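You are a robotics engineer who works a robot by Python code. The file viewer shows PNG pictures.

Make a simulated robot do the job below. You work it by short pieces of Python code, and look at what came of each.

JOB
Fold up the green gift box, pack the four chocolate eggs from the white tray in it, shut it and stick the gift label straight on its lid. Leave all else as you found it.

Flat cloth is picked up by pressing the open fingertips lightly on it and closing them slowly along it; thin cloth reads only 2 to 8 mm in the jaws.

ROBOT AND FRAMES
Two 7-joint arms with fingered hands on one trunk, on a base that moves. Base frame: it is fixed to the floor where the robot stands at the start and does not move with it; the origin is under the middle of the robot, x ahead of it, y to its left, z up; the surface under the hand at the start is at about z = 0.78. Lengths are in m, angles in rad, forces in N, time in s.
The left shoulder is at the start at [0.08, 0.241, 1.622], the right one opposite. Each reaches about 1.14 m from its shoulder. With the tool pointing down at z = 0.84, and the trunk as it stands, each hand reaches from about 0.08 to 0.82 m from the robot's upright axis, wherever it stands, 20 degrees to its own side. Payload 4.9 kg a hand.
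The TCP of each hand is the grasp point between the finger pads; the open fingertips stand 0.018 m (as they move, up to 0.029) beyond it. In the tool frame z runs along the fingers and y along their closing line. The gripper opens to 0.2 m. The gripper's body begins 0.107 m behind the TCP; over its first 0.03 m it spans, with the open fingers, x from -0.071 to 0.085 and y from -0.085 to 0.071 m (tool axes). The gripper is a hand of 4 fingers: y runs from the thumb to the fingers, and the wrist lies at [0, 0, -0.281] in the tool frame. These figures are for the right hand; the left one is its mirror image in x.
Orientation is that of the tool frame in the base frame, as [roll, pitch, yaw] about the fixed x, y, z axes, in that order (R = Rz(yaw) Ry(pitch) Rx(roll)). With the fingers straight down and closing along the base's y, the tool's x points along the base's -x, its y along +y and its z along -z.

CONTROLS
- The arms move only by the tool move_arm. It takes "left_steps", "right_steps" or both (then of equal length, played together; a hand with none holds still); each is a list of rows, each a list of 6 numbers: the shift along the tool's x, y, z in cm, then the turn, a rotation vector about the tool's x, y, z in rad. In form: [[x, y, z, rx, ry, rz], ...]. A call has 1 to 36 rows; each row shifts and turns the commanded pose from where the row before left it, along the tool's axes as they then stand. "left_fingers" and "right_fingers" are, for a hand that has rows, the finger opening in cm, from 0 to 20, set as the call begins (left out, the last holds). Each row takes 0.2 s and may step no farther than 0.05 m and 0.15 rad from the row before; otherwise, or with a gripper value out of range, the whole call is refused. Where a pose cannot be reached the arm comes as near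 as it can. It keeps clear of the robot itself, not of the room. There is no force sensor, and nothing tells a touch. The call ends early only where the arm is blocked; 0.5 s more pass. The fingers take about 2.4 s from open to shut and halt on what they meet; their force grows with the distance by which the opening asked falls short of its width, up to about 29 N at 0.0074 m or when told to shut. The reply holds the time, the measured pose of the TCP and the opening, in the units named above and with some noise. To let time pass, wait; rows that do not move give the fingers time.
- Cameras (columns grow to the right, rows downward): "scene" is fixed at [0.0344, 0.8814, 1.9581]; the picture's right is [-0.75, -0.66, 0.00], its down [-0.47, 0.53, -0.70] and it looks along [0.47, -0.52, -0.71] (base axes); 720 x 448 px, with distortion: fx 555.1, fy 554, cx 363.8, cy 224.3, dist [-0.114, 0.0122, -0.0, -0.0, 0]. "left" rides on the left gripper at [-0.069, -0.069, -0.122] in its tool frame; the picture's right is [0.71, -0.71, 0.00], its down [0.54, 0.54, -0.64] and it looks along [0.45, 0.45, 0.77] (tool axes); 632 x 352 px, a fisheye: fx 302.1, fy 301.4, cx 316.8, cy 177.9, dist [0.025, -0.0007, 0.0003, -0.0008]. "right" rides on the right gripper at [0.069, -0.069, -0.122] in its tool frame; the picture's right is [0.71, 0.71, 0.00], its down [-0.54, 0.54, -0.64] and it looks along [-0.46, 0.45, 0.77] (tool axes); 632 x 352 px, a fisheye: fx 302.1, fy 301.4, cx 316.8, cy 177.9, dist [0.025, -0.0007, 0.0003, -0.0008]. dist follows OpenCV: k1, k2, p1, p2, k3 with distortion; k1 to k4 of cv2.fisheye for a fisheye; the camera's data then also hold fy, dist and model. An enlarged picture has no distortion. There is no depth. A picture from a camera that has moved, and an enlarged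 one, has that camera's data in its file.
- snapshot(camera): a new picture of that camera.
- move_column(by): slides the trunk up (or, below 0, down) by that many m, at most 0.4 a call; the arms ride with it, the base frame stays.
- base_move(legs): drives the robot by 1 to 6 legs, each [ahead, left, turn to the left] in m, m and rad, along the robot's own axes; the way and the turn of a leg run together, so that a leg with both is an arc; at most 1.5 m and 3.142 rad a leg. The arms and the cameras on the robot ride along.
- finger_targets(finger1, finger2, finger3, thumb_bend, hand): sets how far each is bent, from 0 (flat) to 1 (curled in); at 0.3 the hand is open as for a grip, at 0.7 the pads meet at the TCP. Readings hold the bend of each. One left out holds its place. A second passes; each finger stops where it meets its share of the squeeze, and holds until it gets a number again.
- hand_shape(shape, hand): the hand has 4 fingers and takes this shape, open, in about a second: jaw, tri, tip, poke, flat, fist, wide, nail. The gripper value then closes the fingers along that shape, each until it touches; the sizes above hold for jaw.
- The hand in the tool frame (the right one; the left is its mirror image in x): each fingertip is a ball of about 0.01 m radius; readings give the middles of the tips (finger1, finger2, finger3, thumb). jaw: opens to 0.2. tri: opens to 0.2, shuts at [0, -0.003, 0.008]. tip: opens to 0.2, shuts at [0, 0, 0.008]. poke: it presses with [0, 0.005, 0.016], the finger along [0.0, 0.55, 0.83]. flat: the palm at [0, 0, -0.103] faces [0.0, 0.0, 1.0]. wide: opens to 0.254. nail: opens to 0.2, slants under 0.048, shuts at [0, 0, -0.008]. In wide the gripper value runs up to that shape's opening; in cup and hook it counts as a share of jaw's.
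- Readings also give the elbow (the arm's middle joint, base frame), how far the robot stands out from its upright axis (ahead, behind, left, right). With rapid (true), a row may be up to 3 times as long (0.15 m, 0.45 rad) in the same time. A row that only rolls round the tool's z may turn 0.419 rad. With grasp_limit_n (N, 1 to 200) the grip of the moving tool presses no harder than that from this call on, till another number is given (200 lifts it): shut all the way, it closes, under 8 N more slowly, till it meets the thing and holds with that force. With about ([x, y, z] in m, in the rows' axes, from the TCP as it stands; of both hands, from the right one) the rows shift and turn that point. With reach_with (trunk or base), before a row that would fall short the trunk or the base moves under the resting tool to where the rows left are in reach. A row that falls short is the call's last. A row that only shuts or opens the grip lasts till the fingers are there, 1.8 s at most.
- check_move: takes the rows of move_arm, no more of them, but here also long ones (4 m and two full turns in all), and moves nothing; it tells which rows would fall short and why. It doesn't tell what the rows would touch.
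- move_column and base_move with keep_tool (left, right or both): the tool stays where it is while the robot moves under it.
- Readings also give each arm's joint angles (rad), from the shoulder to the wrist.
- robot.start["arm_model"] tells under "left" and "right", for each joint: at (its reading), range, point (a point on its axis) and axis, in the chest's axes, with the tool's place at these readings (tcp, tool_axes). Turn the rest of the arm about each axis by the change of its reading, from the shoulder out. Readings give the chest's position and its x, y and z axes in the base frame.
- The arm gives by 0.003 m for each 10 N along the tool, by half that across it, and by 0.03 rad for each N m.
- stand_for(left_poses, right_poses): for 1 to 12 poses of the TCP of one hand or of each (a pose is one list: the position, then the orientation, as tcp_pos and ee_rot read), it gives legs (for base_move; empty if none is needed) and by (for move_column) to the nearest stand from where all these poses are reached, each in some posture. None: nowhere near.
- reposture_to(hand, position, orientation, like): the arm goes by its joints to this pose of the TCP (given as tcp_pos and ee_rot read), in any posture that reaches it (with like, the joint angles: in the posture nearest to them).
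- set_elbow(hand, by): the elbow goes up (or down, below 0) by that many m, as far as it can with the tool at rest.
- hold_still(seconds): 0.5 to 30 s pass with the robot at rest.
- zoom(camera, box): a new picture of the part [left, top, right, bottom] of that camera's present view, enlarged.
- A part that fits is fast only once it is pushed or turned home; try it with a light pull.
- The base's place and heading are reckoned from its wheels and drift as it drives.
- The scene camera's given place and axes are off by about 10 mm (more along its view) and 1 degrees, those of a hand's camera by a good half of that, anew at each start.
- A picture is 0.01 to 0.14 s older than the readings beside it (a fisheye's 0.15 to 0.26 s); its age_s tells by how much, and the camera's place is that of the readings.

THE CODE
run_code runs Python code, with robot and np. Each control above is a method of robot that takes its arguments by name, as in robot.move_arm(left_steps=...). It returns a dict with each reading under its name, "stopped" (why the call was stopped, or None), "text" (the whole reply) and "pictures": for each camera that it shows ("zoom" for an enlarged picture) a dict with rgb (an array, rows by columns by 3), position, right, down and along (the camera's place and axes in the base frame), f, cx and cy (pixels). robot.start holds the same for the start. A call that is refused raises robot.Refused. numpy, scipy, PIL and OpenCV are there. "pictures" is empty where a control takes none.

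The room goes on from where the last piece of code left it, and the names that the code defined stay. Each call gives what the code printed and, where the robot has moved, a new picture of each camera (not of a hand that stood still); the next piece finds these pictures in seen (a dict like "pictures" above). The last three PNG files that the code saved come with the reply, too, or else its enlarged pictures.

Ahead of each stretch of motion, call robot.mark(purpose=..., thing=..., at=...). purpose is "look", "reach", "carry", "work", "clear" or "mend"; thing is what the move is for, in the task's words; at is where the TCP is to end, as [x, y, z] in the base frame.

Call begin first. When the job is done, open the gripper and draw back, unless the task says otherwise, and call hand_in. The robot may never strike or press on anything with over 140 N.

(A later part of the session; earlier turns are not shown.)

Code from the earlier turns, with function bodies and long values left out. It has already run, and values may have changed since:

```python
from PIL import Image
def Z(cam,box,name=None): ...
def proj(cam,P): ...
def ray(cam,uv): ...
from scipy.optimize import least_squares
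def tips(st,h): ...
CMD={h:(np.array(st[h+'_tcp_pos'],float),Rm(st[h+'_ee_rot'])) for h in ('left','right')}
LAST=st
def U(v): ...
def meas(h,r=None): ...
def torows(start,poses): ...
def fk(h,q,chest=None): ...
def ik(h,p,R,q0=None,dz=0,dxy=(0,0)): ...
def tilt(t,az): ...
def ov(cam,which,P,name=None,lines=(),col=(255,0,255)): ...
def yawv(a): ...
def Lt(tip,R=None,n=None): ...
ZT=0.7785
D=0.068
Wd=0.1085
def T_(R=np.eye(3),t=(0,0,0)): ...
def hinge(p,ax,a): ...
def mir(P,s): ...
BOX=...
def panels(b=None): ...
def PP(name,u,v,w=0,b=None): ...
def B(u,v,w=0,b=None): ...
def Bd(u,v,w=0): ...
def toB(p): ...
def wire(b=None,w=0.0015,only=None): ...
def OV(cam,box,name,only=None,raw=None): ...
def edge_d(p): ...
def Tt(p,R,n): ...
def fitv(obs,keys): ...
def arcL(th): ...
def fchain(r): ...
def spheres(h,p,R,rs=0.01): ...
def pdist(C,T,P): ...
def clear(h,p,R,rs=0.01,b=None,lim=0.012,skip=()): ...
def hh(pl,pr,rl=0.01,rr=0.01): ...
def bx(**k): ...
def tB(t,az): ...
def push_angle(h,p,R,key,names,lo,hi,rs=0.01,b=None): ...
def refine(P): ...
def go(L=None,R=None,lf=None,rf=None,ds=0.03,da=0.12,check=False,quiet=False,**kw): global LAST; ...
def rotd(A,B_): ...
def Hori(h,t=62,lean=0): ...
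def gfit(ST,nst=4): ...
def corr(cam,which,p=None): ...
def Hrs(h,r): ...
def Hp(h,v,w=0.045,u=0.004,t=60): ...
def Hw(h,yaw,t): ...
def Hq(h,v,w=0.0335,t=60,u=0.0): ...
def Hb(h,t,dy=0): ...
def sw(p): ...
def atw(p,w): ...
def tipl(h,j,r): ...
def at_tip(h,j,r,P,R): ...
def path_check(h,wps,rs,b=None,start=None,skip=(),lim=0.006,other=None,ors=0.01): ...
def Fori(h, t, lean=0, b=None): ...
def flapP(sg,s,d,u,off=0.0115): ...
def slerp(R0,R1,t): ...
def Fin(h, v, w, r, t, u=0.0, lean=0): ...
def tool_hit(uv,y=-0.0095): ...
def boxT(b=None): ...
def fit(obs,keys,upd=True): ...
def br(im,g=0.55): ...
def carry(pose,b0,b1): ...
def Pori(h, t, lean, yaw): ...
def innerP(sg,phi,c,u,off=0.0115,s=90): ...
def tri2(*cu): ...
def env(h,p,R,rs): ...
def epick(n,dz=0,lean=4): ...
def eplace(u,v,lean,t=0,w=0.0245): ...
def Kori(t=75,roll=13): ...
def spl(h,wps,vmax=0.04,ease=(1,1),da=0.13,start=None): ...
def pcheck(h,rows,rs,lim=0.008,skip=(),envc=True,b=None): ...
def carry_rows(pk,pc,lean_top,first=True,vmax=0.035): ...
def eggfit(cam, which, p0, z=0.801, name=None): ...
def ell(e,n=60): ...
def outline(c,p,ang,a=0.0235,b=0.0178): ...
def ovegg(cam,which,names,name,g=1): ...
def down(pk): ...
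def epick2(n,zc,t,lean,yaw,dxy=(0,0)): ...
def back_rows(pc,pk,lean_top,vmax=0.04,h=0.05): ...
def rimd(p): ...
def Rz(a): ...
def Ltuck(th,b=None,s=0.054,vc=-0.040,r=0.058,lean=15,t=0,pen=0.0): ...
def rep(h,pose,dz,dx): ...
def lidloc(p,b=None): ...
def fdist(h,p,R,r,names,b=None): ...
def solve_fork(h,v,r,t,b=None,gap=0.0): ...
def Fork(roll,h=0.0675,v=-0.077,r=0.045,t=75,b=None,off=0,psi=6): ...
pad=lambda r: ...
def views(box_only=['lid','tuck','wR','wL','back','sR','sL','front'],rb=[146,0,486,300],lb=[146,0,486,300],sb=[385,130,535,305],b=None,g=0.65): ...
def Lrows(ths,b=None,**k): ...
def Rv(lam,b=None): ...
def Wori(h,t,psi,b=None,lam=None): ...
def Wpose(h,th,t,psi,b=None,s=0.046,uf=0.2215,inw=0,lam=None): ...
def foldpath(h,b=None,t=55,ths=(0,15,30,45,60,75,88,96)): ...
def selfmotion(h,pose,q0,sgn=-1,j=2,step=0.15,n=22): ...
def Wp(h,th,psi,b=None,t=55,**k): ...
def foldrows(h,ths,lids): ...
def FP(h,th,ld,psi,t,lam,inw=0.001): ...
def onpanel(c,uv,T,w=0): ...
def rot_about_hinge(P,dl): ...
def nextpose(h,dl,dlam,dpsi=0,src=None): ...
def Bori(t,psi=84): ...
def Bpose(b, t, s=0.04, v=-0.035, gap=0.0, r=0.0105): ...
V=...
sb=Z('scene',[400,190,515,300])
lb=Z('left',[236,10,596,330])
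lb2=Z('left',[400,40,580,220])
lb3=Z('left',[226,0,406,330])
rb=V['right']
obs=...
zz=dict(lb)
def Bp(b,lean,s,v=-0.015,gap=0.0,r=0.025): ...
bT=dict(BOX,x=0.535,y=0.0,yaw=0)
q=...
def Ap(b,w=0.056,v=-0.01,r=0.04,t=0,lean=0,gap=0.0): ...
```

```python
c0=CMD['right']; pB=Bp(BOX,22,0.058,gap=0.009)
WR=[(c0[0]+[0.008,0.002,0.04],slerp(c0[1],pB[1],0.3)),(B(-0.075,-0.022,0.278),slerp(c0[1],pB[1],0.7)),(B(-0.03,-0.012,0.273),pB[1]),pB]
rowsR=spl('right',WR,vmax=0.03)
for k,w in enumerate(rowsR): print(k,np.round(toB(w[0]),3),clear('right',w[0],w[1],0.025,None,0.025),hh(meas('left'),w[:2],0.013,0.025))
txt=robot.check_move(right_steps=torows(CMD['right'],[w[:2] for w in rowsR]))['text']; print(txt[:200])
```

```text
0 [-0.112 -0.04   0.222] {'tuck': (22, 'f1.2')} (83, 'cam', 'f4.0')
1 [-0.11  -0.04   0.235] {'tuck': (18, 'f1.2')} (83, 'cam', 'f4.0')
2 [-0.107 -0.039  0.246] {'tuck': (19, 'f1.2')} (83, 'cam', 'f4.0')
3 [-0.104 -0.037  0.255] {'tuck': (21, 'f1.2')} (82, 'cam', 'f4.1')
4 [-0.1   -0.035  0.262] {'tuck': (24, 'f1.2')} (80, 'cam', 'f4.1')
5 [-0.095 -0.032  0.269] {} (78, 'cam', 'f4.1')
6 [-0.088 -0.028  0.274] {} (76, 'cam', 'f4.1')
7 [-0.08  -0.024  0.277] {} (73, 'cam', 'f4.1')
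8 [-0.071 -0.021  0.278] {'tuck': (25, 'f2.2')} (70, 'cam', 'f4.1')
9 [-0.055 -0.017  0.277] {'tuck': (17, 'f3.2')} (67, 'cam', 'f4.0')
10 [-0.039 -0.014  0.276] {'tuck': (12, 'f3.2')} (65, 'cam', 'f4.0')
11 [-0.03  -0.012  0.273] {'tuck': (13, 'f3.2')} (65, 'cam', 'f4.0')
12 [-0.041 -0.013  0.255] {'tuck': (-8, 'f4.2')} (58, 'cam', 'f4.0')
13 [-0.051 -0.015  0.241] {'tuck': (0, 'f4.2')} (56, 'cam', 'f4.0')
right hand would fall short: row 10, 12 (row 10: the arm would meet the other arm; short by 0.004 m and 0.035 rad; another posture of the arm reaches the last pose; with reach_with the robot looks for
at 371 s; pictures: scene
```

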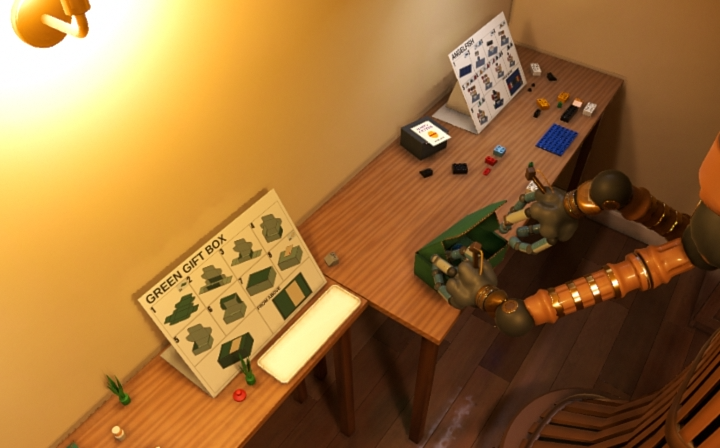

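```python
def Bp(b,lean,s,v=-0.04,gap=0.0,r=0.025):
    R=Fori('right',0,lean,b); P=PP('tuck',0.275+s,v,-0.0115-gap,b)
    return (P-R@(0.5*(tipl('right',0,r)+tipl('right',1,r))),R)
rB=0.033
pB=Bp(BOX,25,0.058,gap=0.008,r=rB); pB2=Bp(BOX,25,0.095,gap=0.011,r=rB)
print(toB(c0[0]),toB(pB[0]),toB(pB2[0]))
WR=[(B(-0.118,-0.04,0.24),slerp(c0[1],pB[1],0.5)),(pB2[0]+Bd(-0.022,0,0.0),slerp(c0[1],pB[1],0.9)),pB2,pB]
rowsR=spl('right',WR,vmax=0.016)
for k,w in enumerate(rowsR): print(k,np.round(toB(w[0]),3),clear('right',w[0],w[1],rB,None,0.025),hh(meas('left'),w[:2],0.013,rB))
txt=robot.check_move(right_steps=torows(CMD['right'],[w[:2] for w in rowsR]))['text']; print(txt[:400])
```

```text
[-0.11201453 -0.04026278  0.2145752 ] [-0.05651263 -0.04        0.23708333] [-0.07934466 -0.04        0.26635274]
0 [-0.113 -0.04   0.217] {'tuck': (19, 'f1.2')} (77, 'f4.0', 'f4.2')
1 [-0.116 -0.04   0.221] {'tuck': (18, 'f1.2')} (76, 'f4.0', 'f4.2')
2 [-0.117 -0.04   0.225] {'tuck': (18, 'f1.2')} (75, 'f4.0', 'f4.2')
3 [-0.118 -0.04   0.23 ] {'tuck': (18, 'f1.2')} (75, 'f4.0', 'f4.2')
4 [-0.118 -0.04   0.234] {'tuck': (19, 'f1.2')} (76, 'lobe', 'f4.1')
5 [-0.118 -0.04   0.239] {'tuck': (21, 'f1.2')} (77, 'lobe', 'f4.2')
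6 [-0.117 -0.04   0.246] {'tuck': (23, 'f1.2')} (79, 'lobe', 'f4.2')
7 [-0.115 -0.04   0.253] {} (82, 'lobe', 'f4.2')
8 [-0.111 -0.04   0.261] {} (86, 'lobe', 'f4.2')
9 [-0.105 -0.04   0.265] {} (88, 'cam', 'f4.1')
10 [-0.097 -0.04   0.266] {'tuck': (24, 'f2.2')} (89, 'cam', 'f4.1')
11 [-0.08  -0.04   0.266] {'tuck': (20, 'f2.2')} (88, 'cam', 'f4.1')
12 [-0.069 -0.04   0.261] {'tuck': (17, 'f2.2')} (84, 'cam', 'f4.0')
13 [-0.059 -0.04   0.246] {'tuck': (11, 'f2.2')} (75, 'cam', 'cam')
14 [-0.057 -0.04   0.237] {'tuck': (7, 'f2.2')} (67, 'cam', 'cam')
every row is in reach
right fingertips at the last pose, as now bent (base frame): [[0.462, -0.024, 1.016], [0.458, -0.059, 1.016], [0.426, -0.056, 1.002], [0.43, -0.021, 1.0]]
at 371 s; pictures: scene
```

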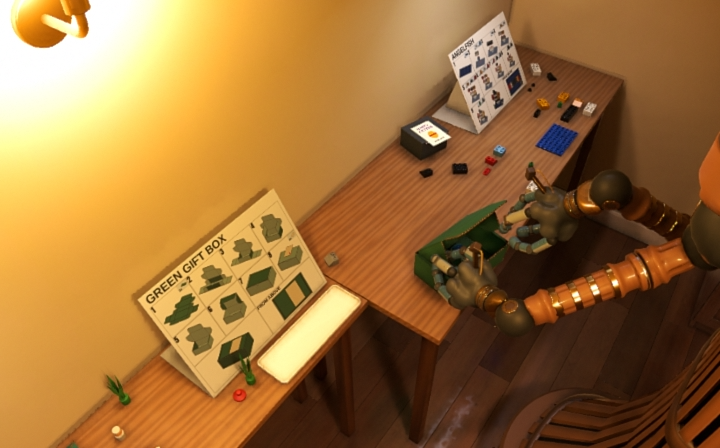

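```python
robot.mark(purpose='mend',thing='tuck flap of the gift box lid',at=pB[0].round(3).tolist())
r=go(R=rowsR,rf=4.6)
V=views(rb=[166,0,466,300],lb=[266,0,616,330],g=0.55,sb=[395,175,520,305])
print([np.round(1000*(np.linalg.solve(panels()['tuck'][0],np.r_[t,1])[:3]-[.275,0,0])) for t in tips(LAST,'right')])
```

```text
right tcp [ 0.4412 -0.0397  1.016 ] err mm [-1.9  1.3  0.4] rot err [-0.005  0.008  0.004] w 0.0448 q [-0.635, 0.024, 0.058, 2.227, -0.29, -1.899, 1.328]
   tips [[0.0329, -0.0006, 0.0078], [0.0003, 0.0334, 0.0089], [-0.0323, 0.0001, 0.0082], [0.0, -0.0319, 0.0092]]
t 374.3 stopped None
[array([ 60., -15., -18.]), array([ 59., -62., -19.]), array([ 74., -62.,  25.]), array([ 73., -16.,  26.])]
at 374 s; pictures: scene, right, a.png, b.png, c.png
```

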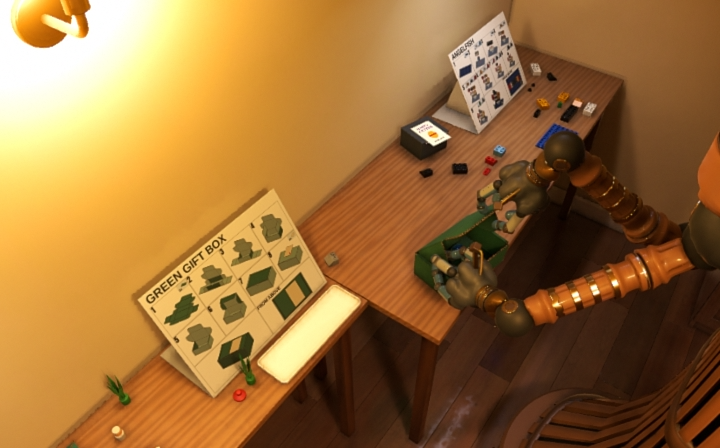

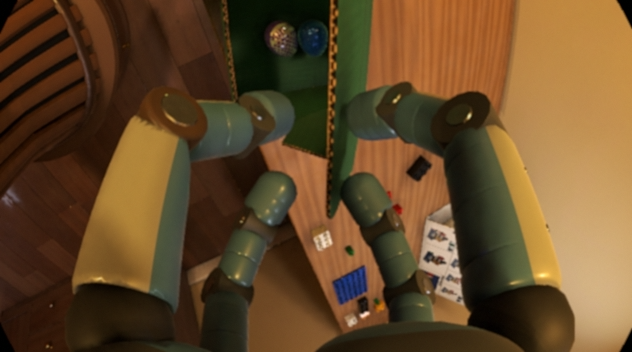

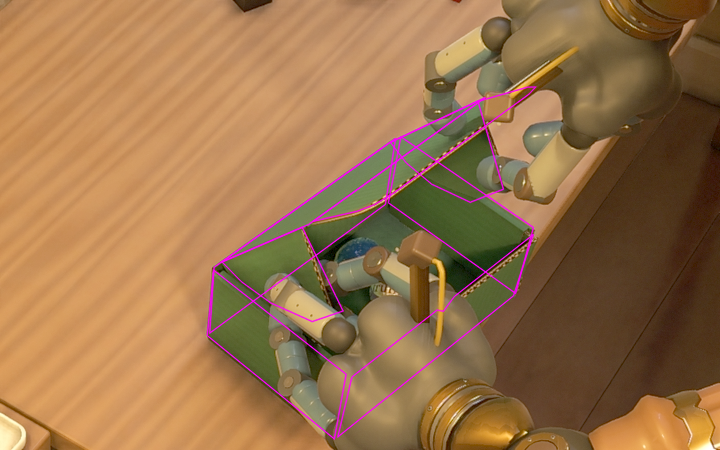

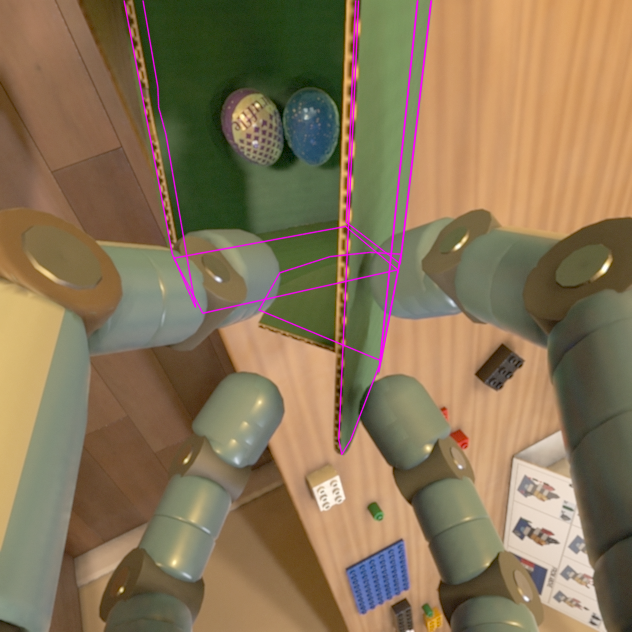

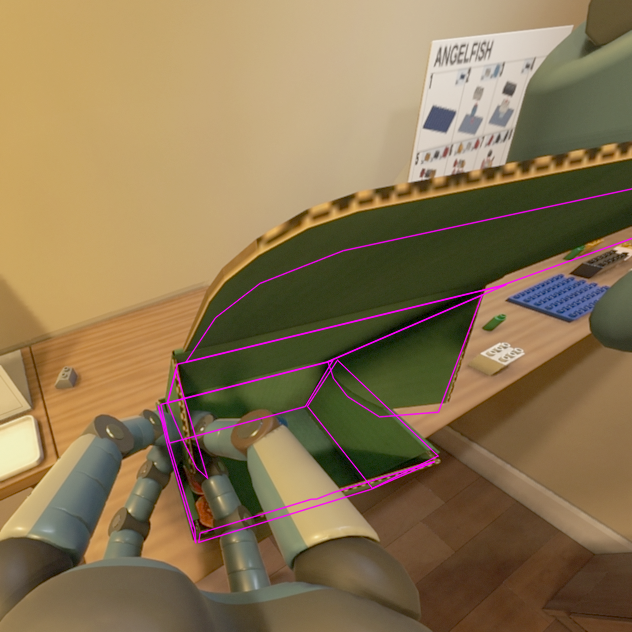

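```python
cL=CMD['left']; print(toB(cL[0]),toB(meas('left')[0]))
b_=dict(BOX,wL=89,wR=89)
oL=(cL[0]+Bd(0,0.003,0.001),cL[1])
Rm1=Rz(-12)@cL[1]
WL=[(oL[0]+Bd(-0.03,0.006,0.002),cL[1]),(oL[0]+Bd(-0.058,0.03,0.01),cL[1]),(oL[0]+Bd(-0.06,0.075,0.03),slerp(cL[1],Rm1,0.5)),(oL[0]+Bd(-0.035,0.14,0.075),Rm1)]
rowsL=spl('left',WL,vmax=0.024,start=oL)
for k,w in enumerate([oL]+rowsL): print(k,np.round(toB(w[0]),3),clear('left',w[0],w[1],0.025,b_,0.02),hh(w[:2],CMD['right'],0.025,0.03))
print(robot.check_move(left_steps=torows(CMD['left'],[oL]+[w[:2] for w in rowsL]))['text'][:300])
q=None
for w in rowsL: q,e1,e2,el=ik('left',w[0],w[1],q)
qA=q; print(np.round(q,2),el,rowsL[-1][0])
ch=np.array(LAST['chest position'])
for P2,t in (((0.58,0.22,1.0),15),((0.56,0.26,1.02),25),((0.6,0.17,0.98),10)):
    R2=Fori('left',t,5); qB,e1,e2,el=ik('left',np.array(P2),R2,[0.1,0.35,-0.1,1.5,0.2,-1.8,1.2]); print(P2,np.round(qB,2),round(e1,4),np.round(el,2))
    for f in np.linspace(0,1,7):
        a,Rr,pts=fk('left',qA*(1-f)+qB*f,ch); print('   ',np.round(a,3),np.round(Rr[:,2],2),np.round(pts[3],2),env('left',a,Rr,0.03)[:2],hh((a,Rr),CMD['right'],0.03,0.03)[0],clear('left',a,Rr,0.03,b_,0.05))
```

```text
[-0.01453248  0.10271016  0.11586458] [-0.01571153  0.10202422  0.1156    ]
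0 [-0.015  0.106  0.117] {'front': (2, 'f3.1'), 'lid': (18, 'f1.2'), 'eFL': (13, 'f3.1'), 'wL': (-3, 'f3.2'), 'sL': (11, 'f2.2'), 'aL': (7, 'f3.1'), 'bL': (7, 'f3.1')} (68, 'cam', 'cam')
1 [-0.026  0.107  0.117] {'front': (4, 'f3.1'), 'eFL': (13, 'f3.1'), 'wL': (-4, 'f3.2'), 'sL': (11, 'f3.1'), 'aL': (6, 'f3.1'), 'bL': (6, 'f3.1')} (68, 'cam', 'cam')
2 [-0.047  0.113  0.119] {'front': (7, 'f3.1'), 'eFL': (11, 'f3.1'), 'wL': (-4, 'f4.2'), 'sL': (9, 'f3.1'), 'aL': (6, 'f3.1'), 'bL': (6, 'f3.1')} (71, 'cam', 'cam')
3 [-0.067  0.126  0.124] {'front': (14, 'f3.2'), 'eFL': (16, 'f3.2'), 'wL': (11, 'f4.2'), 'sL': (11, 'f3.2'), 'aL': (11, 'f3.2'), 'bL': (12, 'f3.2')} (81, 'cam', 'cam')
4 [-0.073  0.144  0.13 ] {} (92, 'cam', 'cam')
5 [-0.074  0.165  0.139] {} (106, 'cam', 'cam')
6 [-0.074  0.185  0.149] {} (121, 'cam', 'cam')
7 [-0.071  0.204  0.16 ] {} (135, 'cam', 'cam')
8 [-0.064  0.222  0.173] {} (149, 'f4.0', 'cam')
9 [-0.055  0.238  0.186] {} (154, 'f4.0', 'cam')
10 [-0.05   0.246  0.192] {} (157, 'f4.0', 'cam')
left hand would fall short: row 3, 4, 5 (row 3: joint 3 at its end (1 is at the shoulder); short by 0.01 m and 0.0 rad; another posture of the arm reaches the last pose; with reach_with the robot looks for a place from which the rows are in reach)
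left fingertips at the last pose, as now bent (base 
[-1.19  0.72  2.36  2.03  0.71 -1.77  0.56] [ 0.11574857 -0.00167634  1.13652587] [0.48211963 0.24207402 0.97036458]
(0.58, 0.22, 1.0) [ 0.51  0.43 -0.54  1.73  0.53 -1.99  0.91] 0.0 [0.19 0.33 1.1 ]
    [0.482 0.242 0.97 ] [ 0.8  -0.5  -0.34] [ 0.12 -0.    1.14] ('card', 291) 155 {}
    [0.594 0.261 1.085] [ 0.78 -0.57 -0.26] [0.18 0.05 1.13] ('card', 254) 184 {}
    [0.655 0.266 1.172] [ 0.71 -0.62 -0.32] [0.23 0.12 1.13] ('card', 1000) 237 {}
    [0.68  0.255 1.205] [ 0.62 -0.63 -0.47] [0.25 0.18 1.13] ('card', 1000) 258 {}
    [0.678 0.238 1.179] [ 0.48 -0.56 -0.67] [0.24 0.24 1.12] ('card', 1000) 241 {}
    [0.646 0.226 1.103] [ 0.29 -0.43 -0.85] [0.22 0.29 1.11] ('card', 250) 198 {}
    [0.58 0.22 1.  ] [ 0.05 -0.27 -0.96] [0.19 0.33 1.1 ] ('card', 223) 138 {}
(0.56, 0.26, 1.02) [ 0.75  0.46 -0.67  1.73  0.81 -1.99  0.9 ] 0.0 [0.17 0.38 1.11]
    [0.482 0.242 0.97 ] [ 0.8  -0.5  -0.34] [ 0.12 -0.    1.14] ('card', 291) 155 {}
    [0.6   0.275 1.106] [ 0.8  -0.56 -0.21] [0.19 0.06 1.14] ('card', 277) 197 {}
    [0.659 0.291 1.21 ] [ 0.75 -0.62 -0.23] [0.24 0.13 1.14] ('card', 1000) 265 {}
    [0.68  0.286 1.252] [ 0.65 -0.65 -0.38] [0.26 0.21 1.14] ('card', 1000) 292 {}
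    [0.674 0.273 1.223] [ 0.51 -0.62 -0.59] [0.25 0.28 1.13] ('card', 1000) 274 {}
    [0.637 0.265 1.137] [ 0.31 -0.54 -0.79] [0.22 0.34 1.12] ('card', 1000) 225 {}
    [0.56 0.26 1.02] [ 0.03 -0.43 -0.9 ] [0.17 0.38 1.11] ('card', 244) 171 {}
(0.6, 0.17, 0.98) [ 0.11  0.4  -0.19  1.66  0.28 -1.97  0.85] 0.0 [0.2  0.26 1.1 ]
    [0.482 0.242 0.97 ] [ 0.8  -0.5  -0.34] [ 0.12 -0.    1.14] ('card', 291) 155 {}
    [0.58  0.242 1.052] [ 0.75 -0.58 -0.32] [0.17 0.04 1.13] ('card', 251) 165 {}
    [0.639 0.231 1.111] [ 0.66 -0.64 -0.4 ] [0.2  0.09 1.13] ('card', 255) 196 {}
    [0.668 0.212 1.133] [ 0.55 -0.63 -0.55] [0.22 0.14 1.12] ('card', 1000) 211 {}
    [0.671 0.191 1.113] [ 0.41 -0.55 -0.73] [0.23 0.19 1.12] ('card', 1000) 202 {}
    [0.648 0.176 1.058] [ 0.24 -0.39 -0.89] [0.22 0.23 1.11] ('card', 206) 176 {}
    [0.6  0.17 0.98] [ 0.07 -0.18 -0.98] [0.2  0.26 1.1 ] ('card', 207) 119 {}
at 374 s; pictures: scene
```

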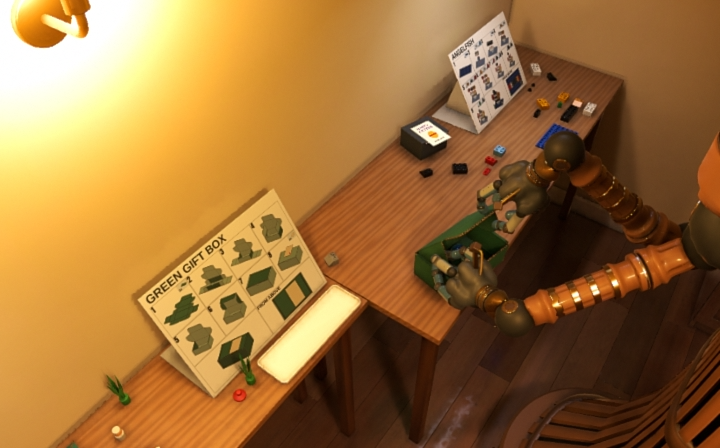

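```python
oL=(cL[0]+Bd(0,0.0005,0.001),cL[1])
Rs1=Rv(-10)@cL[1]; Rs2=Rz(-8)@Rv(-16)@cL[1]; Rs3=Rz(-14)@Rv(-18)@cL[1]
WL=[(oL[0]+Bd(-0.028,0.003,0.010),Rs1),(oL[0]+Bd(-0.056,0.014,0.024),Rs2),(oL[0]+Bd(-0.06,0.065,0.04),Rs3),(oL[0]+Bd(-0.04,0.13,0.07),Rs3)]
rowsL=spl('left',WL,vmax=0.024,start=oL,da=0.1)
for k,w in enumerate([oL]+rowsL): print(k,np.round(toB(w[0]),3),clear('left',w[0]+Bd(0,-0.003),w[1],0.025,b_,0.02),hh(w[:2],CMD['right'],0.025,0.03))
print(robot.check_move(left_steps=torows(CMD['left'],[oL]+[w[:2] for w in rowsL]))['text'][:300])
```

```text
0 [-0.015  0.103  0.117] {'front': (2, 'f3.1'), 'lid': (15, 'f1.2'), 'eFL': (17, 'f3.1'), 'wL': (2, 'f3.2'), 'sL': (8, 'f2.2'), 'aL': (8, 'f2.2'), 'bL': (11, 'f3.1')} (67, 'cam', 'cam')
1 [-0.022  0.103  0.119] {'front': (8, 'f3.1'), 'lid': (19, 'f1.2'), 'eFL': (19, 'f3.1'), 'wL': (2, 'f3.2'), 'sL': (10, 'f2.2'), 'aL': (10, 'f2.2'), 'bL': (13, 'f3.1')} (61, 'cam', 'cam')
2 [-0.038  0.105  0.125] {'front': (17, 'f3.1'), 'wL': (2, 'f3.2'), 'sL': (16, 'f2.2'), 'aL': (16, 'f2.2'), 'bL': (17, 'f3.2')} (51, 'cam', 'cam')
3 [-0.057  0.109  0.132] {'wL': (8, 'f1.2')} (46, 'cam', 'cam')
4 [-0.07   0.117  0.141] {} (47, 'cam', 'cam')
5 [-0.072  0.136  0.148] {} (60, 'cam', 'cam')
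6 [-0.074  0.161  0.154] {} (82, 'cam', 'cam')
7 [-0.074  0.183  0.163] {} (101, 'cam', 'cam')
8 [-0.068  0.204  0.172] {} (121, 'cam', 'cam')
9 [-0.059  0.224  0.182] {} (137, 'f4.0', 'cam')
10 [-0.055  0.233  0.187] {} (143, 'f4.0', 'cam')
every row is in reach
left fingertips at the last pose, as now bent (base frame): [[0.488, 0.232, 0.965], [0.48, 0.235, 0.954], [0.471, 0.22, 0.956], [0.479, 0.217, 0.967]]
at 374 s; pictures: scene
```

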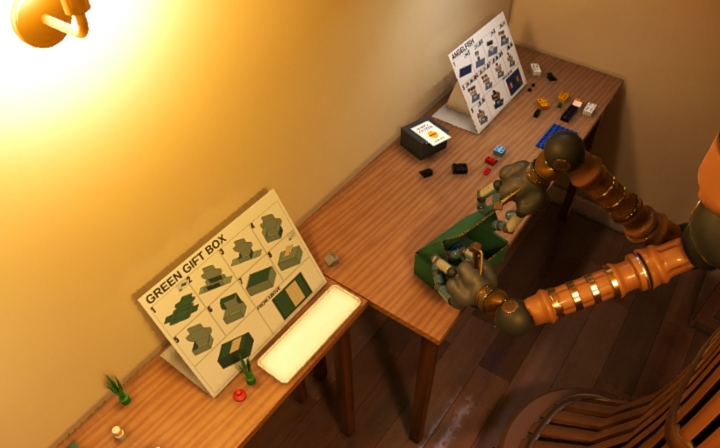

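```python
rB=0.026
pT=Bp(BOX,25,0.057,gap=-0.003,r=rB); pT=(pT[0]+[0.0015,0,0],pT[1])
r=go(R=[(pT[0],pT[1],3)],rf=3.2,grasp_limit_n=27)
robot.mark(purpose='clear',thing='left wing of the gift box lid',at=WL[-1][0].round(3).tolist())
r=go(L=[(oL[0],oL[1],3)],lf=3.3)
V=views(rb=[166,0,466,300],lb=[226,0,556,330],g=0.55,sb=[395,175,520,305])
```

```text
right tcp [ 0.4394 -0.038   1.01  ] err mm [-2.2  2.7  0.4] rot err [-0.005  0.006  0.002] w 0.0309 q [-0.637, 0.014, 0.054, 2.22, -0.29, -1.881, 1.337]
   tips [[0.0264, -0.0006, 0.0084], [0.0002, 0.0264, 0.0084], [-0.0254, -0.0005, 0.0079], [-0.0004, -0.0243, 0.0082]]
t 375.2 stopped None
left tcp [0.4992 0.0962 0.8978] err mm [-1.7 -0.3  2.4] rot err [ 0.001  0.013 -0.013] w 0.0329 q [-1.6, 0.885, 2.503, 1.918, 0.815, -1.159, 0.457]
   tips [[-0.0258, 0.0009, 0.0078], [0.0006, 0.0258, 0.0081], [0.027, 0.0002, 0.0084], [0.0002, -0.0262, 0.0078]]
t 377.2 stopped None
at 378 s; pictures: scene, right, left, a.png, b.png, c.png
```

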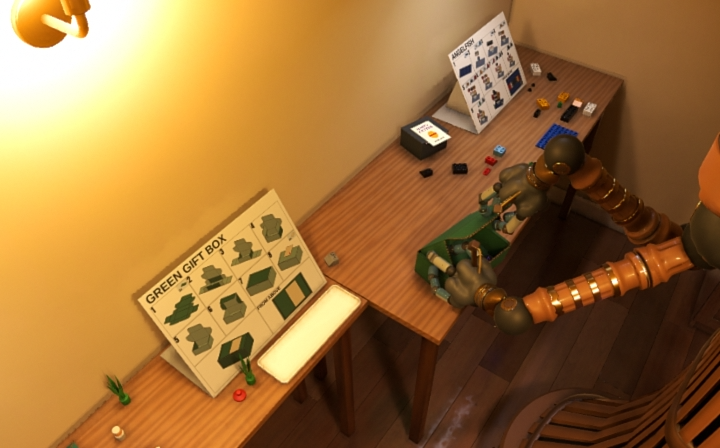

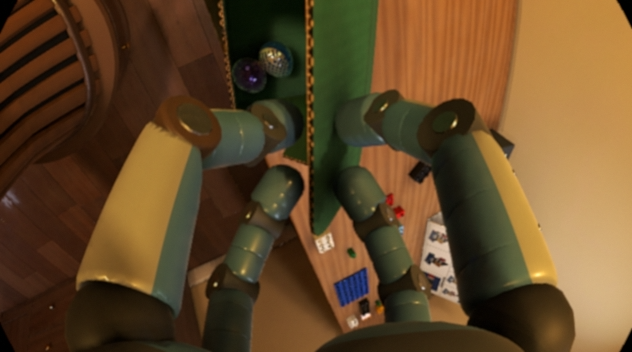

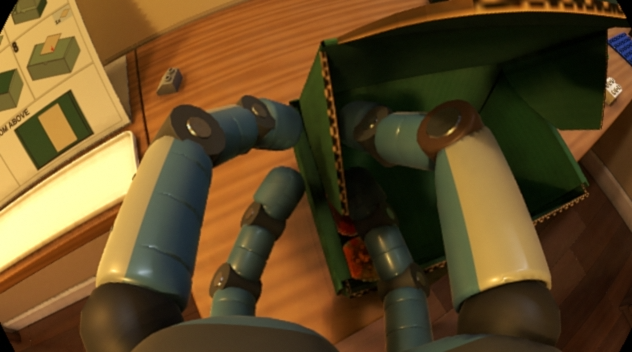

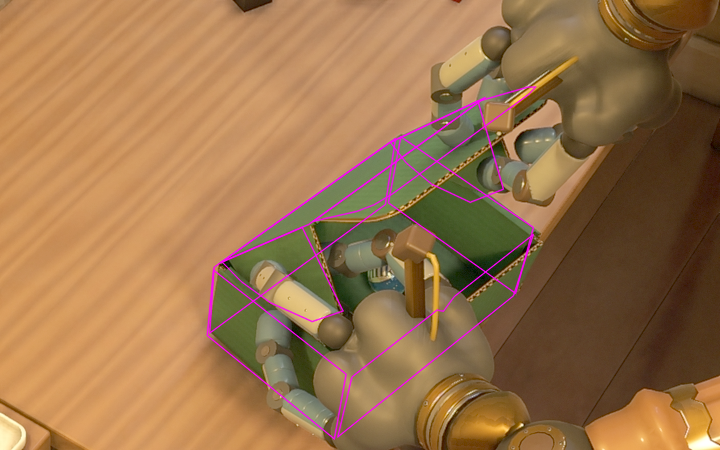

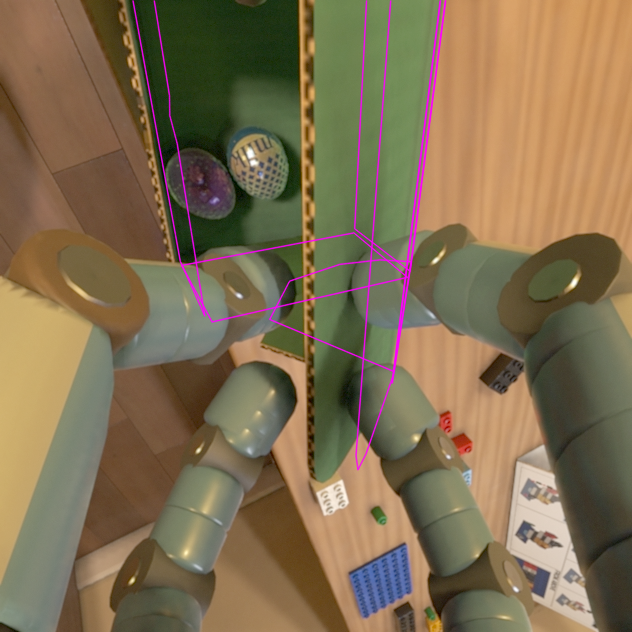

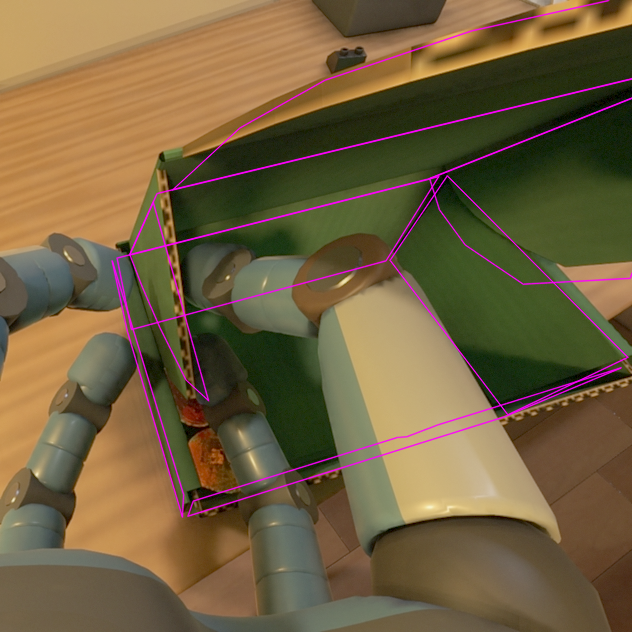

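```python
sb=Z('scene',[400,190,515,300]); Image.fromarray(br(sb['rgb'],0.5)).save('a.png')
lb2=Z('left',[440,40,620,220]); Image.fromarray(br(lb2['rgb'],0.42)).save('b.png')
a=Z('scene',[408,232,458,282]); Image.fromarray(br(a['rgb'],0.5)).save('c.png')
```

```text
at 378 s; pictures: a.png, b.png, c.png
```

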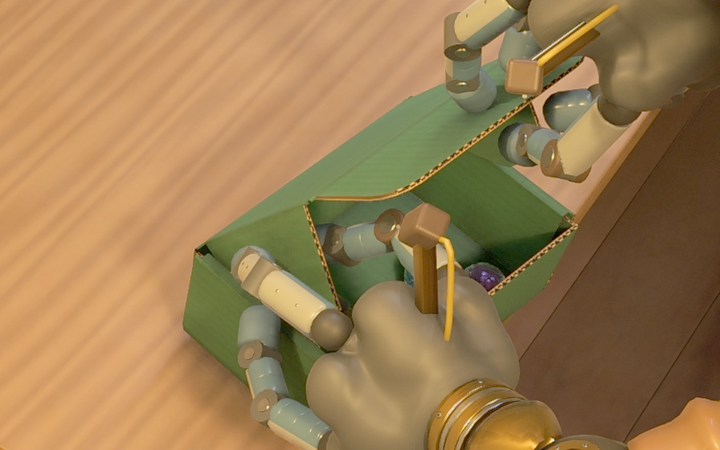

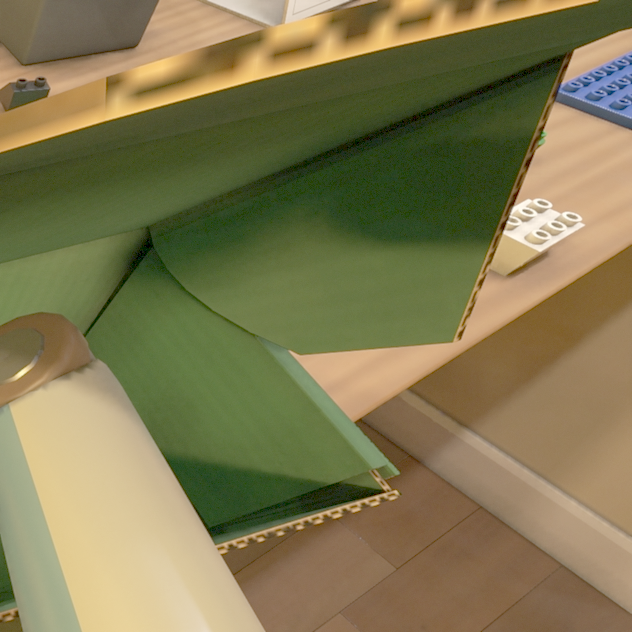

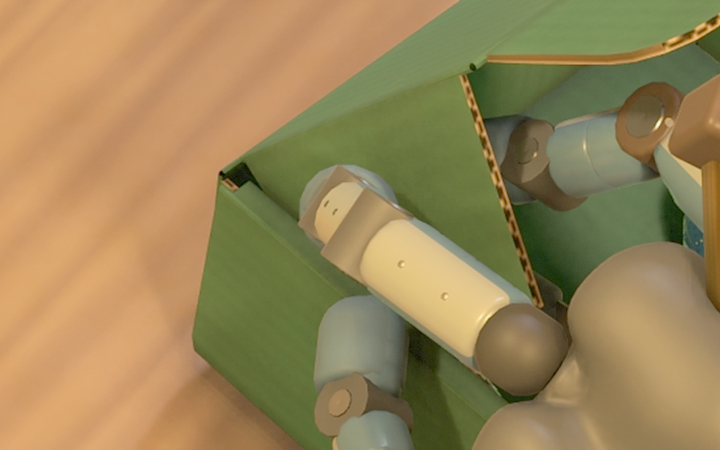

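```python
rb=V['right']
obs=[('scene',sb,(183,328),'base',(.0695,.110,-.0015)),('scene',sb,(196,250),'back',(.146,.1052,-.0015)),('scene',sb,(411,96),'lid',(.146,-.0975,-.0015)),
     ('scene',sb,(308,202),'lid',(.275,.0975,0)),('scene',sb,(577,225),'front',(-.1435,-.1052,0)),('scene',sb,(543,292),'base',(-.0695,-.110,-.0015)),('scene',sb,(404,192),'tuck',(.346,.072,0)),
     ('right',rb,(315,482),'tuck',(.334,-.091,0)),('right',rb,(262,343),'wR',(.2515,-.165,0))]
BOX.update(tuck=18)
fit(obs[:-1],['x','y','yaw','pitch','lid','tuck','z'])
print([np.round(PP('base',u,v,-0.0015)-[0,0,ZT],4) for u in (-D,D) for v in (-Wd,Wd)])
zz=dict(sb); zz['rgb']=br(sb['rgb'],0.5); ov(zz,'scene',[],'a.png',wire(BOX,0,['lid','tuck','back','sL','sR','front']))
zz=dict(rb); zz['rgb']=br(rb['rgb'],0.5); ov(zz,'right',[],'b.png',wire(BOX,0,['lid','tuck','back','sL','sR','front']))
print([np.round(1000*(np.linalg.solve(panels()['tuck'][0],np.r_[t,1])[:3]-[.275,0,0])) for t in tips(LAST,'right')])
```

```text
{'x': 0.4985, 'y': -0.0025, 'yaw': -7.1241, 'pitch': 4.3687, 'lid': 33.294, 'tuck': 20.1664, 'z': 0.0096} res mm [[-3.5, 0.1], [-0.6, -0.9], [-2.1, 4.0], [1.0, -1.3], [-0.5, 0.5], [5.9, 0.2], [11.6, -2.0], [-0.6, -0.7]]
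[array([ 0.4179, -0.1018,  0.0045]), array([0.4448, 0.1135, 0.0045]), array([ 0.5524, -0.1186,  0.0148]), array([0.5793, 0.0967, 0.0148])]
[array([ 36., -22., -16.]), array([ 36., -60., -16.]), array([ 56., -60.,  15.]), array([ 55., -25.,  16.])]
at 378 s; pictures: a.png, b.png
```

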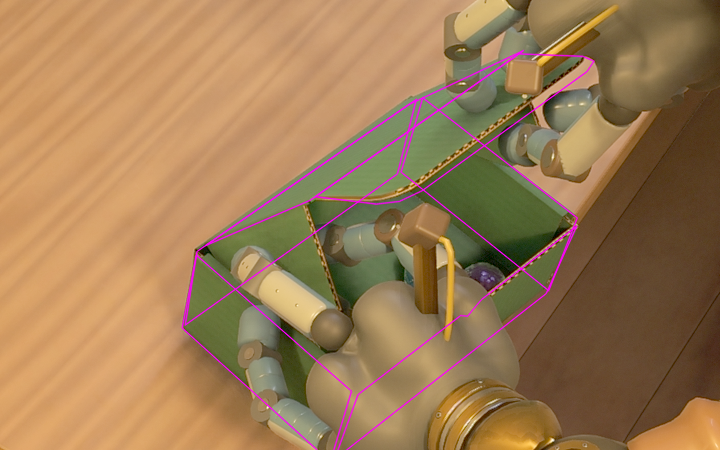

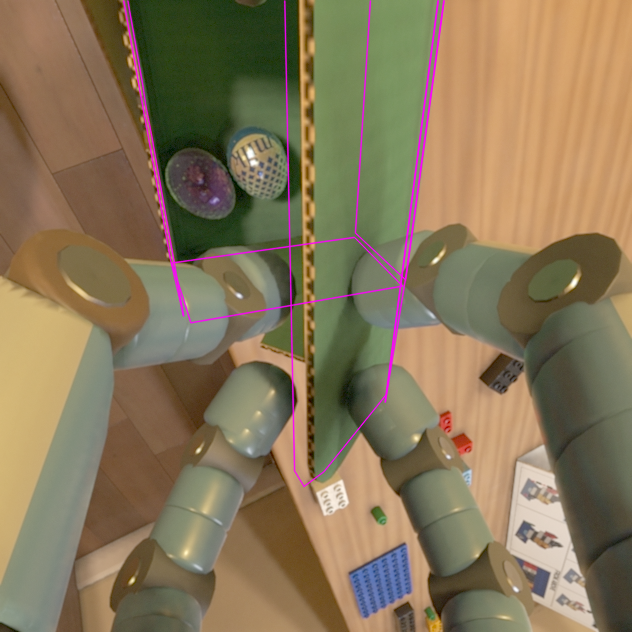

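```python
def edgefit(lines,pts,keys,tie=False,upd=True):
    # lines: (which,cam,uv,panel,A,B): pixel lies on the projected segment
    def f(x):
        b=dict(BOX); b.update(dict(zip(keys,x)))
        if tie: b['z']=0.068*np.sin(np.deg2rad(abs(b['pitch'])))
        pn=panels(b); r=[]
        for w,c,uv,n,q in pts:
            q=list(q)+[0.0]*(3-len(q)); P=(pn[n][0]@np.array(q+[1]))[:3]; cc=corr(c,w)
            r+=list((proj(cc,P)-np.array(uv))/c['f']*np.linalg.norm(P-cc['position'])*1000*(0.6 if w=='scene' else 1))
        for w,c,uv,n,A_,B_ in lines:
            cc=corr(c,w); P=(pn[n][0]@np.array(list(A_)+[1]))[:3]; Q=(pn[n][0]@np.array(list(B_)+[1]))[:3]
            d=np.ravel(ray(cc,np.array(uv,float))); nn=U(np.cross(d,Q-P)); r.append(1000*nn@(P-cc['position']))
        return np.array(r)
    s=least_squares(f,[BOX[k] for k in keys],x_scale=[0.001 if k in ('x','y','z') else 0.5 for k in keys],loss='soft_l1',f_scale=1.5)
    print(dict(zip(keys,np.round(s.x,4).tolist())),np.round(s.fun,1).tolist())
    if upd:
        BOX.update(dict(zip(keys,s.x.tolist())))
        if tie: BOX['z']=0.068*np.sin(np.deg2rad(abs(BOX['pitch'])))
TE=((.346,-.07,0),(.346,.07,0)); FE=((-.1435,-.1,0),(-.1435,.1,0)); HE=((.145,-.09,-.0015),(.145,.09,-.0015))
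ln=[('right',rb,(307,20),'tuck',*TE),('right',rb,(310,380),'tuck',*TE),('right',rb,(128,30),'front',*FE),('right',rb,(168,230),'front',*FE),('right',rb,(441,10),'lid',*HE),('right',rb,(413,210),'lid',*HE),
    ('scene',sb,(450,159),'tuck',*TE),('scene',sb,(520,107),'tuck',*TE)]
edgefit(ln,obs[:6],['x','y','yaw','pitch','lid','tuck'],tie=True)
def tloc(p,b=None): return np.round(1000*(np.linalg.solve(panels(b)['tuck'][0],np.r_[p,1])[:3]-[.275,0,0]),1)
print([tloc(t) for t in tips(LAST,'right')])
print(clear('left',*meas('left'),0.0263,None,0.01))
```

```text
{'x': 0.4993, 'y': -0.005, 'yaw': -6.5597, 'pitch': 5.5034, 'lid': 31.6952, 'tuck': 15.8682} [-1.4, 0.2, 1.0, 0.2, -0.9, 2.6, 1.8, -0.8, -0.0, 1.0, 3.1, 0.1, 0.6, 0.3, 0.6, -0.3, 0.2, 1.4, -0.3, -0.5]
[array([ 38.6, -19.4, -13.3]), array([ 38.8, -57.8, -13.8]), array([ 56. , -57.1,  19.1]), array([ 54.9, -22.2,  19.6])]
{'front': (4, 'f3.0'), 'wL': (-4, 'f3.2'), 'sL': (5, 'f2.2'), 'aL': (5, 'f2.2'), 'bL': (9, 'f2.2')}
at 378 s; pictures: none, as the robot has not moved
```

```python
def Pin(b,lean,s=0.047,v=-0.04,n=0.0):
    R=Fori('right',0,lean,b); P=PP('tuck',0.275+s,v,n,b)
    return (P-R@[0,0,0.008]+OFFR,R)
OFFR=np.array([0.002,-0.002,-0.0004])
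bflat=dict(BOX,pitch=0,z=0,lid=39,tuck=21)
w0=Pin(BOX,40,n=0.001); w1=Pin(bflat,48)
print(toB(CMD['right'][0]),toB(w0[0]),toB(w1[0]))
rowsR=[(w0[0],w0[1],3),(w0[0],w0[1],1),(w1[0],w1[1],4)]
txt=robot.check_move(right_steps=torows(CMD['right'],[w0,w1]))['text']; print(txt[:300])
print(hh(meas('left'),w1,0.026,0.013),clear('left',*meas('left'),0.0263,bflat,0.01))
if 'every row is in reach' in txt:
    robot.mark(purpose='mend',thing='tuck flap of the gift box lid',at=w1[0].round(3).tolist())
    r=go(R=rowsR,rf=0,grasp_limit_n=12)
    BOX.update(bflat)
    V=views(rb=[166,0,466,300],lb=[226,0,556,330],g=0.55,sb=[400,190,515,300])
```

```text
[-0.05324681 -0.04204252  0.23112137] [-0.05391238 -0.04175843  0.23108819] [-0.05292722 -0.04175843  0.21112003]
every row is in reach
right fingertips at the last pose, as now bent (base frame): [[0.46, -0.023, 0.998], [0.456, -0.059, 0.999], [0.431, -0.057, 0.971], [0.436, -0.021, 0.971]]
(40, 'cam', 'cam') {'front': (5, 'f3.0'), 'wL': (-4, 'f3.1')}
right tcp [ 0.4395 -0.0365  0.9913] err mm [-2.5  4.   1.7] rot err [-0.002  0.002  0.005] w 0.007 q [-0.763, -0.223, 0.007, 2.222, -0.611, -1.408, 1.562]
   tips [[0.0186, 0.0031, 0.005], [0.0034, 0.0179, 0.0048], [-0.0093, 0.0045, 0.0086], [-0.0001, -0.0064, 0.0064]]
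t 380.1 stopped None
at 380 s; pictures: scene, right, a.png, b.png, c.png
```

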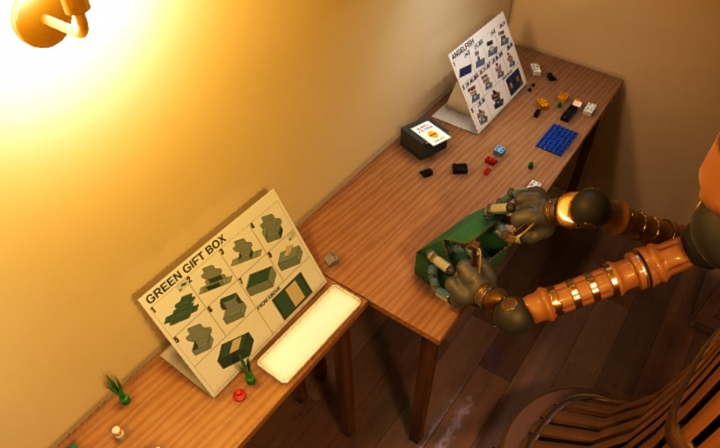

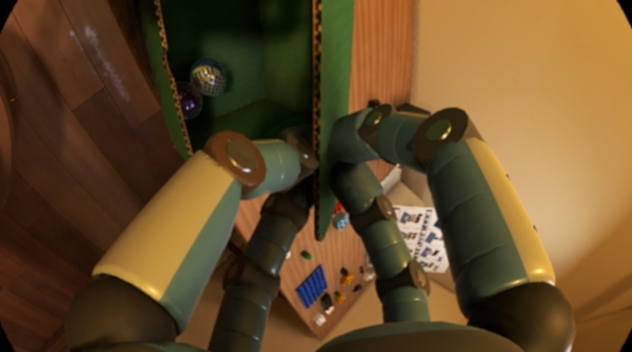

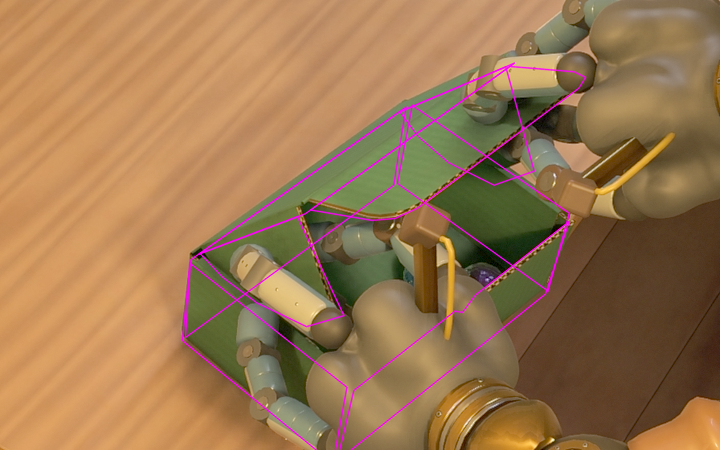

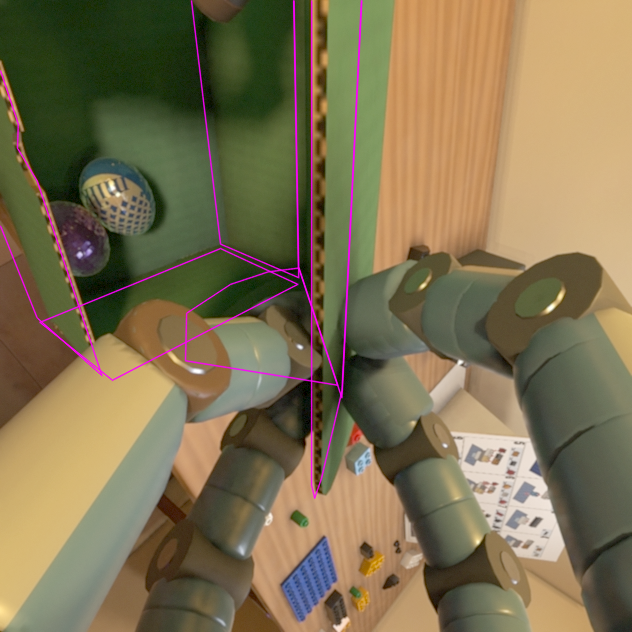

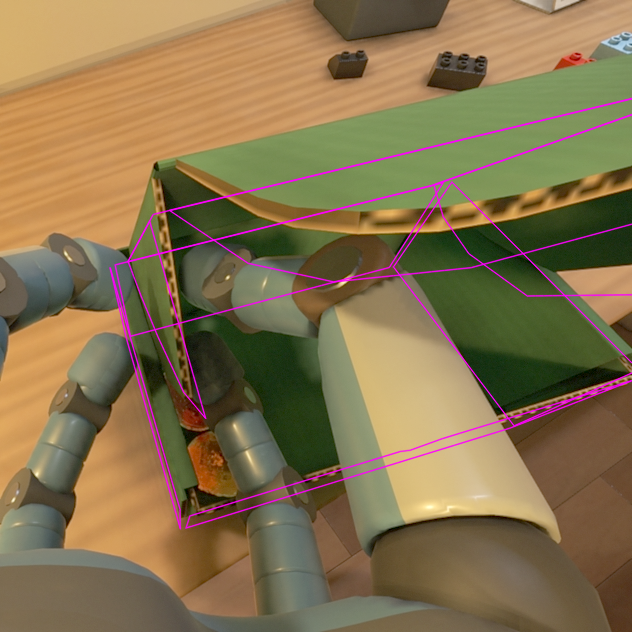

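```python
sb=V['scene']; rb=V['right']
ob=[('scene',sb,(182,333),'base',(.0695,.110,-.0015)),('scene',sb,(191,254),'back',(.146,.1052,-.0015)),('scene',sb,(405,100),'lid',(.146,-.0975,-.0015)),
     ('scene',sb,(304,201),'lid',(.275,.0975,0)),('scene',sb,(571,222),'front',(-.1435,-.1052,0))]
CE=((.275,-.09,-.0015),(.275,.09,-.0015))
ln=[('right',rb,(321,20),'tuck',*TE),('right',rb,(318,330),'tuck',*TE),('right',rb,(6,80),'front',*FE),('right',rb,(88,330),'front',*FE),('right',rb,(394,10),'lid',*CE),('right',rb,(377,240),'lid',*CE),
    ('scene',sb,(450,184),'tuck',*TE),('scene',sb,(520,131),'tuck',*TE)]
edgefit(ln,ob,['x','y','yaw','pitch','lid','tuck'],tie=True)
print([tloc(t) for t in tips(LAST,'right')])
b_=dict(BOX,wL=89,wR=89); cL=CMD['left']
def tryL(a1,a2,a3,z1,z2):
    Rs1=Rv(a1)@cL[1]; Rs2=Rz(z1)@Rv(a2)@cL[1]; Rs3=Rz(z2)@Rv(a3)@cL[1]
    WL=[(cL[0]+Bd(-0.027,0.003,0.006),Rs1),(cL[0]+Bd(-0.054,0.014,0.012),Rs2),(cL[0]+Bd(-0.06,0.068,0.028),Rs3),(cL[0]+Bd(-0.04,0.135,0.065),Rs3)]
    rows=spl('left',WL,vmax=0.024,da=0.1)
    for k,w in enumerate(rows[:7]): print(k,np.round(toB(w[0]),3),clear('left',w[0]+Bd(0,-0.003),w[1],0.026,b_,0.015),hh(w[:2],meas('right'),0.026,0.013))
    print(robot.check_move(left_steps=torows(CMD['left'],[w[:2] for w in rows]))['text'][:200]); return rows
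rowsL=tryL(-5,-8,-16,-14,-18)
```

```text
{'x': 0.5017, 'y': -0.0077, 'yaw': -6.4494, 'pitch': 2.143, 'lid': 34.9776, 'tuck': 28.3852} [-1.5, -0.3, 0.4, -1.3, -1.7, 1.2, 0.5, -0.4, -0.0, -1.1, -0.6, -0.6, -1.1, -0.7, 0.2, -0.5, 0.9, 0.6]
[array([ 46.1, -24.6, -12.6]), array([ 46.4, -45.8, -12.5]), array([ 47.8, -45.3,   6.3]), array([ 50.3, -31.1,   6.9])]
0 [-0.025  0.105  0.12 ] {'front': (7, 'f3.1'), 'wL': (2, 'f3.2'), 'sL': (9, 'f2.2'), 'aL': (9, 'f2.2'), 'bL': (12, 'f3.1')} (35, 'cam', 'cam')
1 [-0.043  0.107  0.124] {'front': (13, 'f3.1'), 'wL': (4, 'f4.2'), 'sL': (14, 'f2.2'), 'aL': (14, 'f3.2'), 'bL': (14, 'f3.2')} (29, 'cam', 'cam')
2 [-0.057  0.11   0.126] {'wL': (6, 'f4.2'), 'aL': (14, 'f3.2'), 'bL': (14, 'f3.2')} (31, 'cam', 'cam')
3 [-0.065  0.115  0.128] {'wL': (11, 'f4.2')} (37, 'cam', 'cam')
4 [-0.067  0.126  0.131] {'wL': (12, 'f4.2')} (50, 'cam', 'cam')
5 [-0.07   0.149  0.138] {} (72, 'cam', 'cam')
6 [-0.073  0.173  0.145] {} (88, 'f4.0', 'cam')
every row is in reach
left fingertips at the last pose, as now bent (base frame): [[0.501, 0.239, 0.969], [0.484, 0.251, 0.94], [0.461, 0.223, 0.941], [0.478, 0.208, 0.97]]
at 380 s; pictures: scene
```

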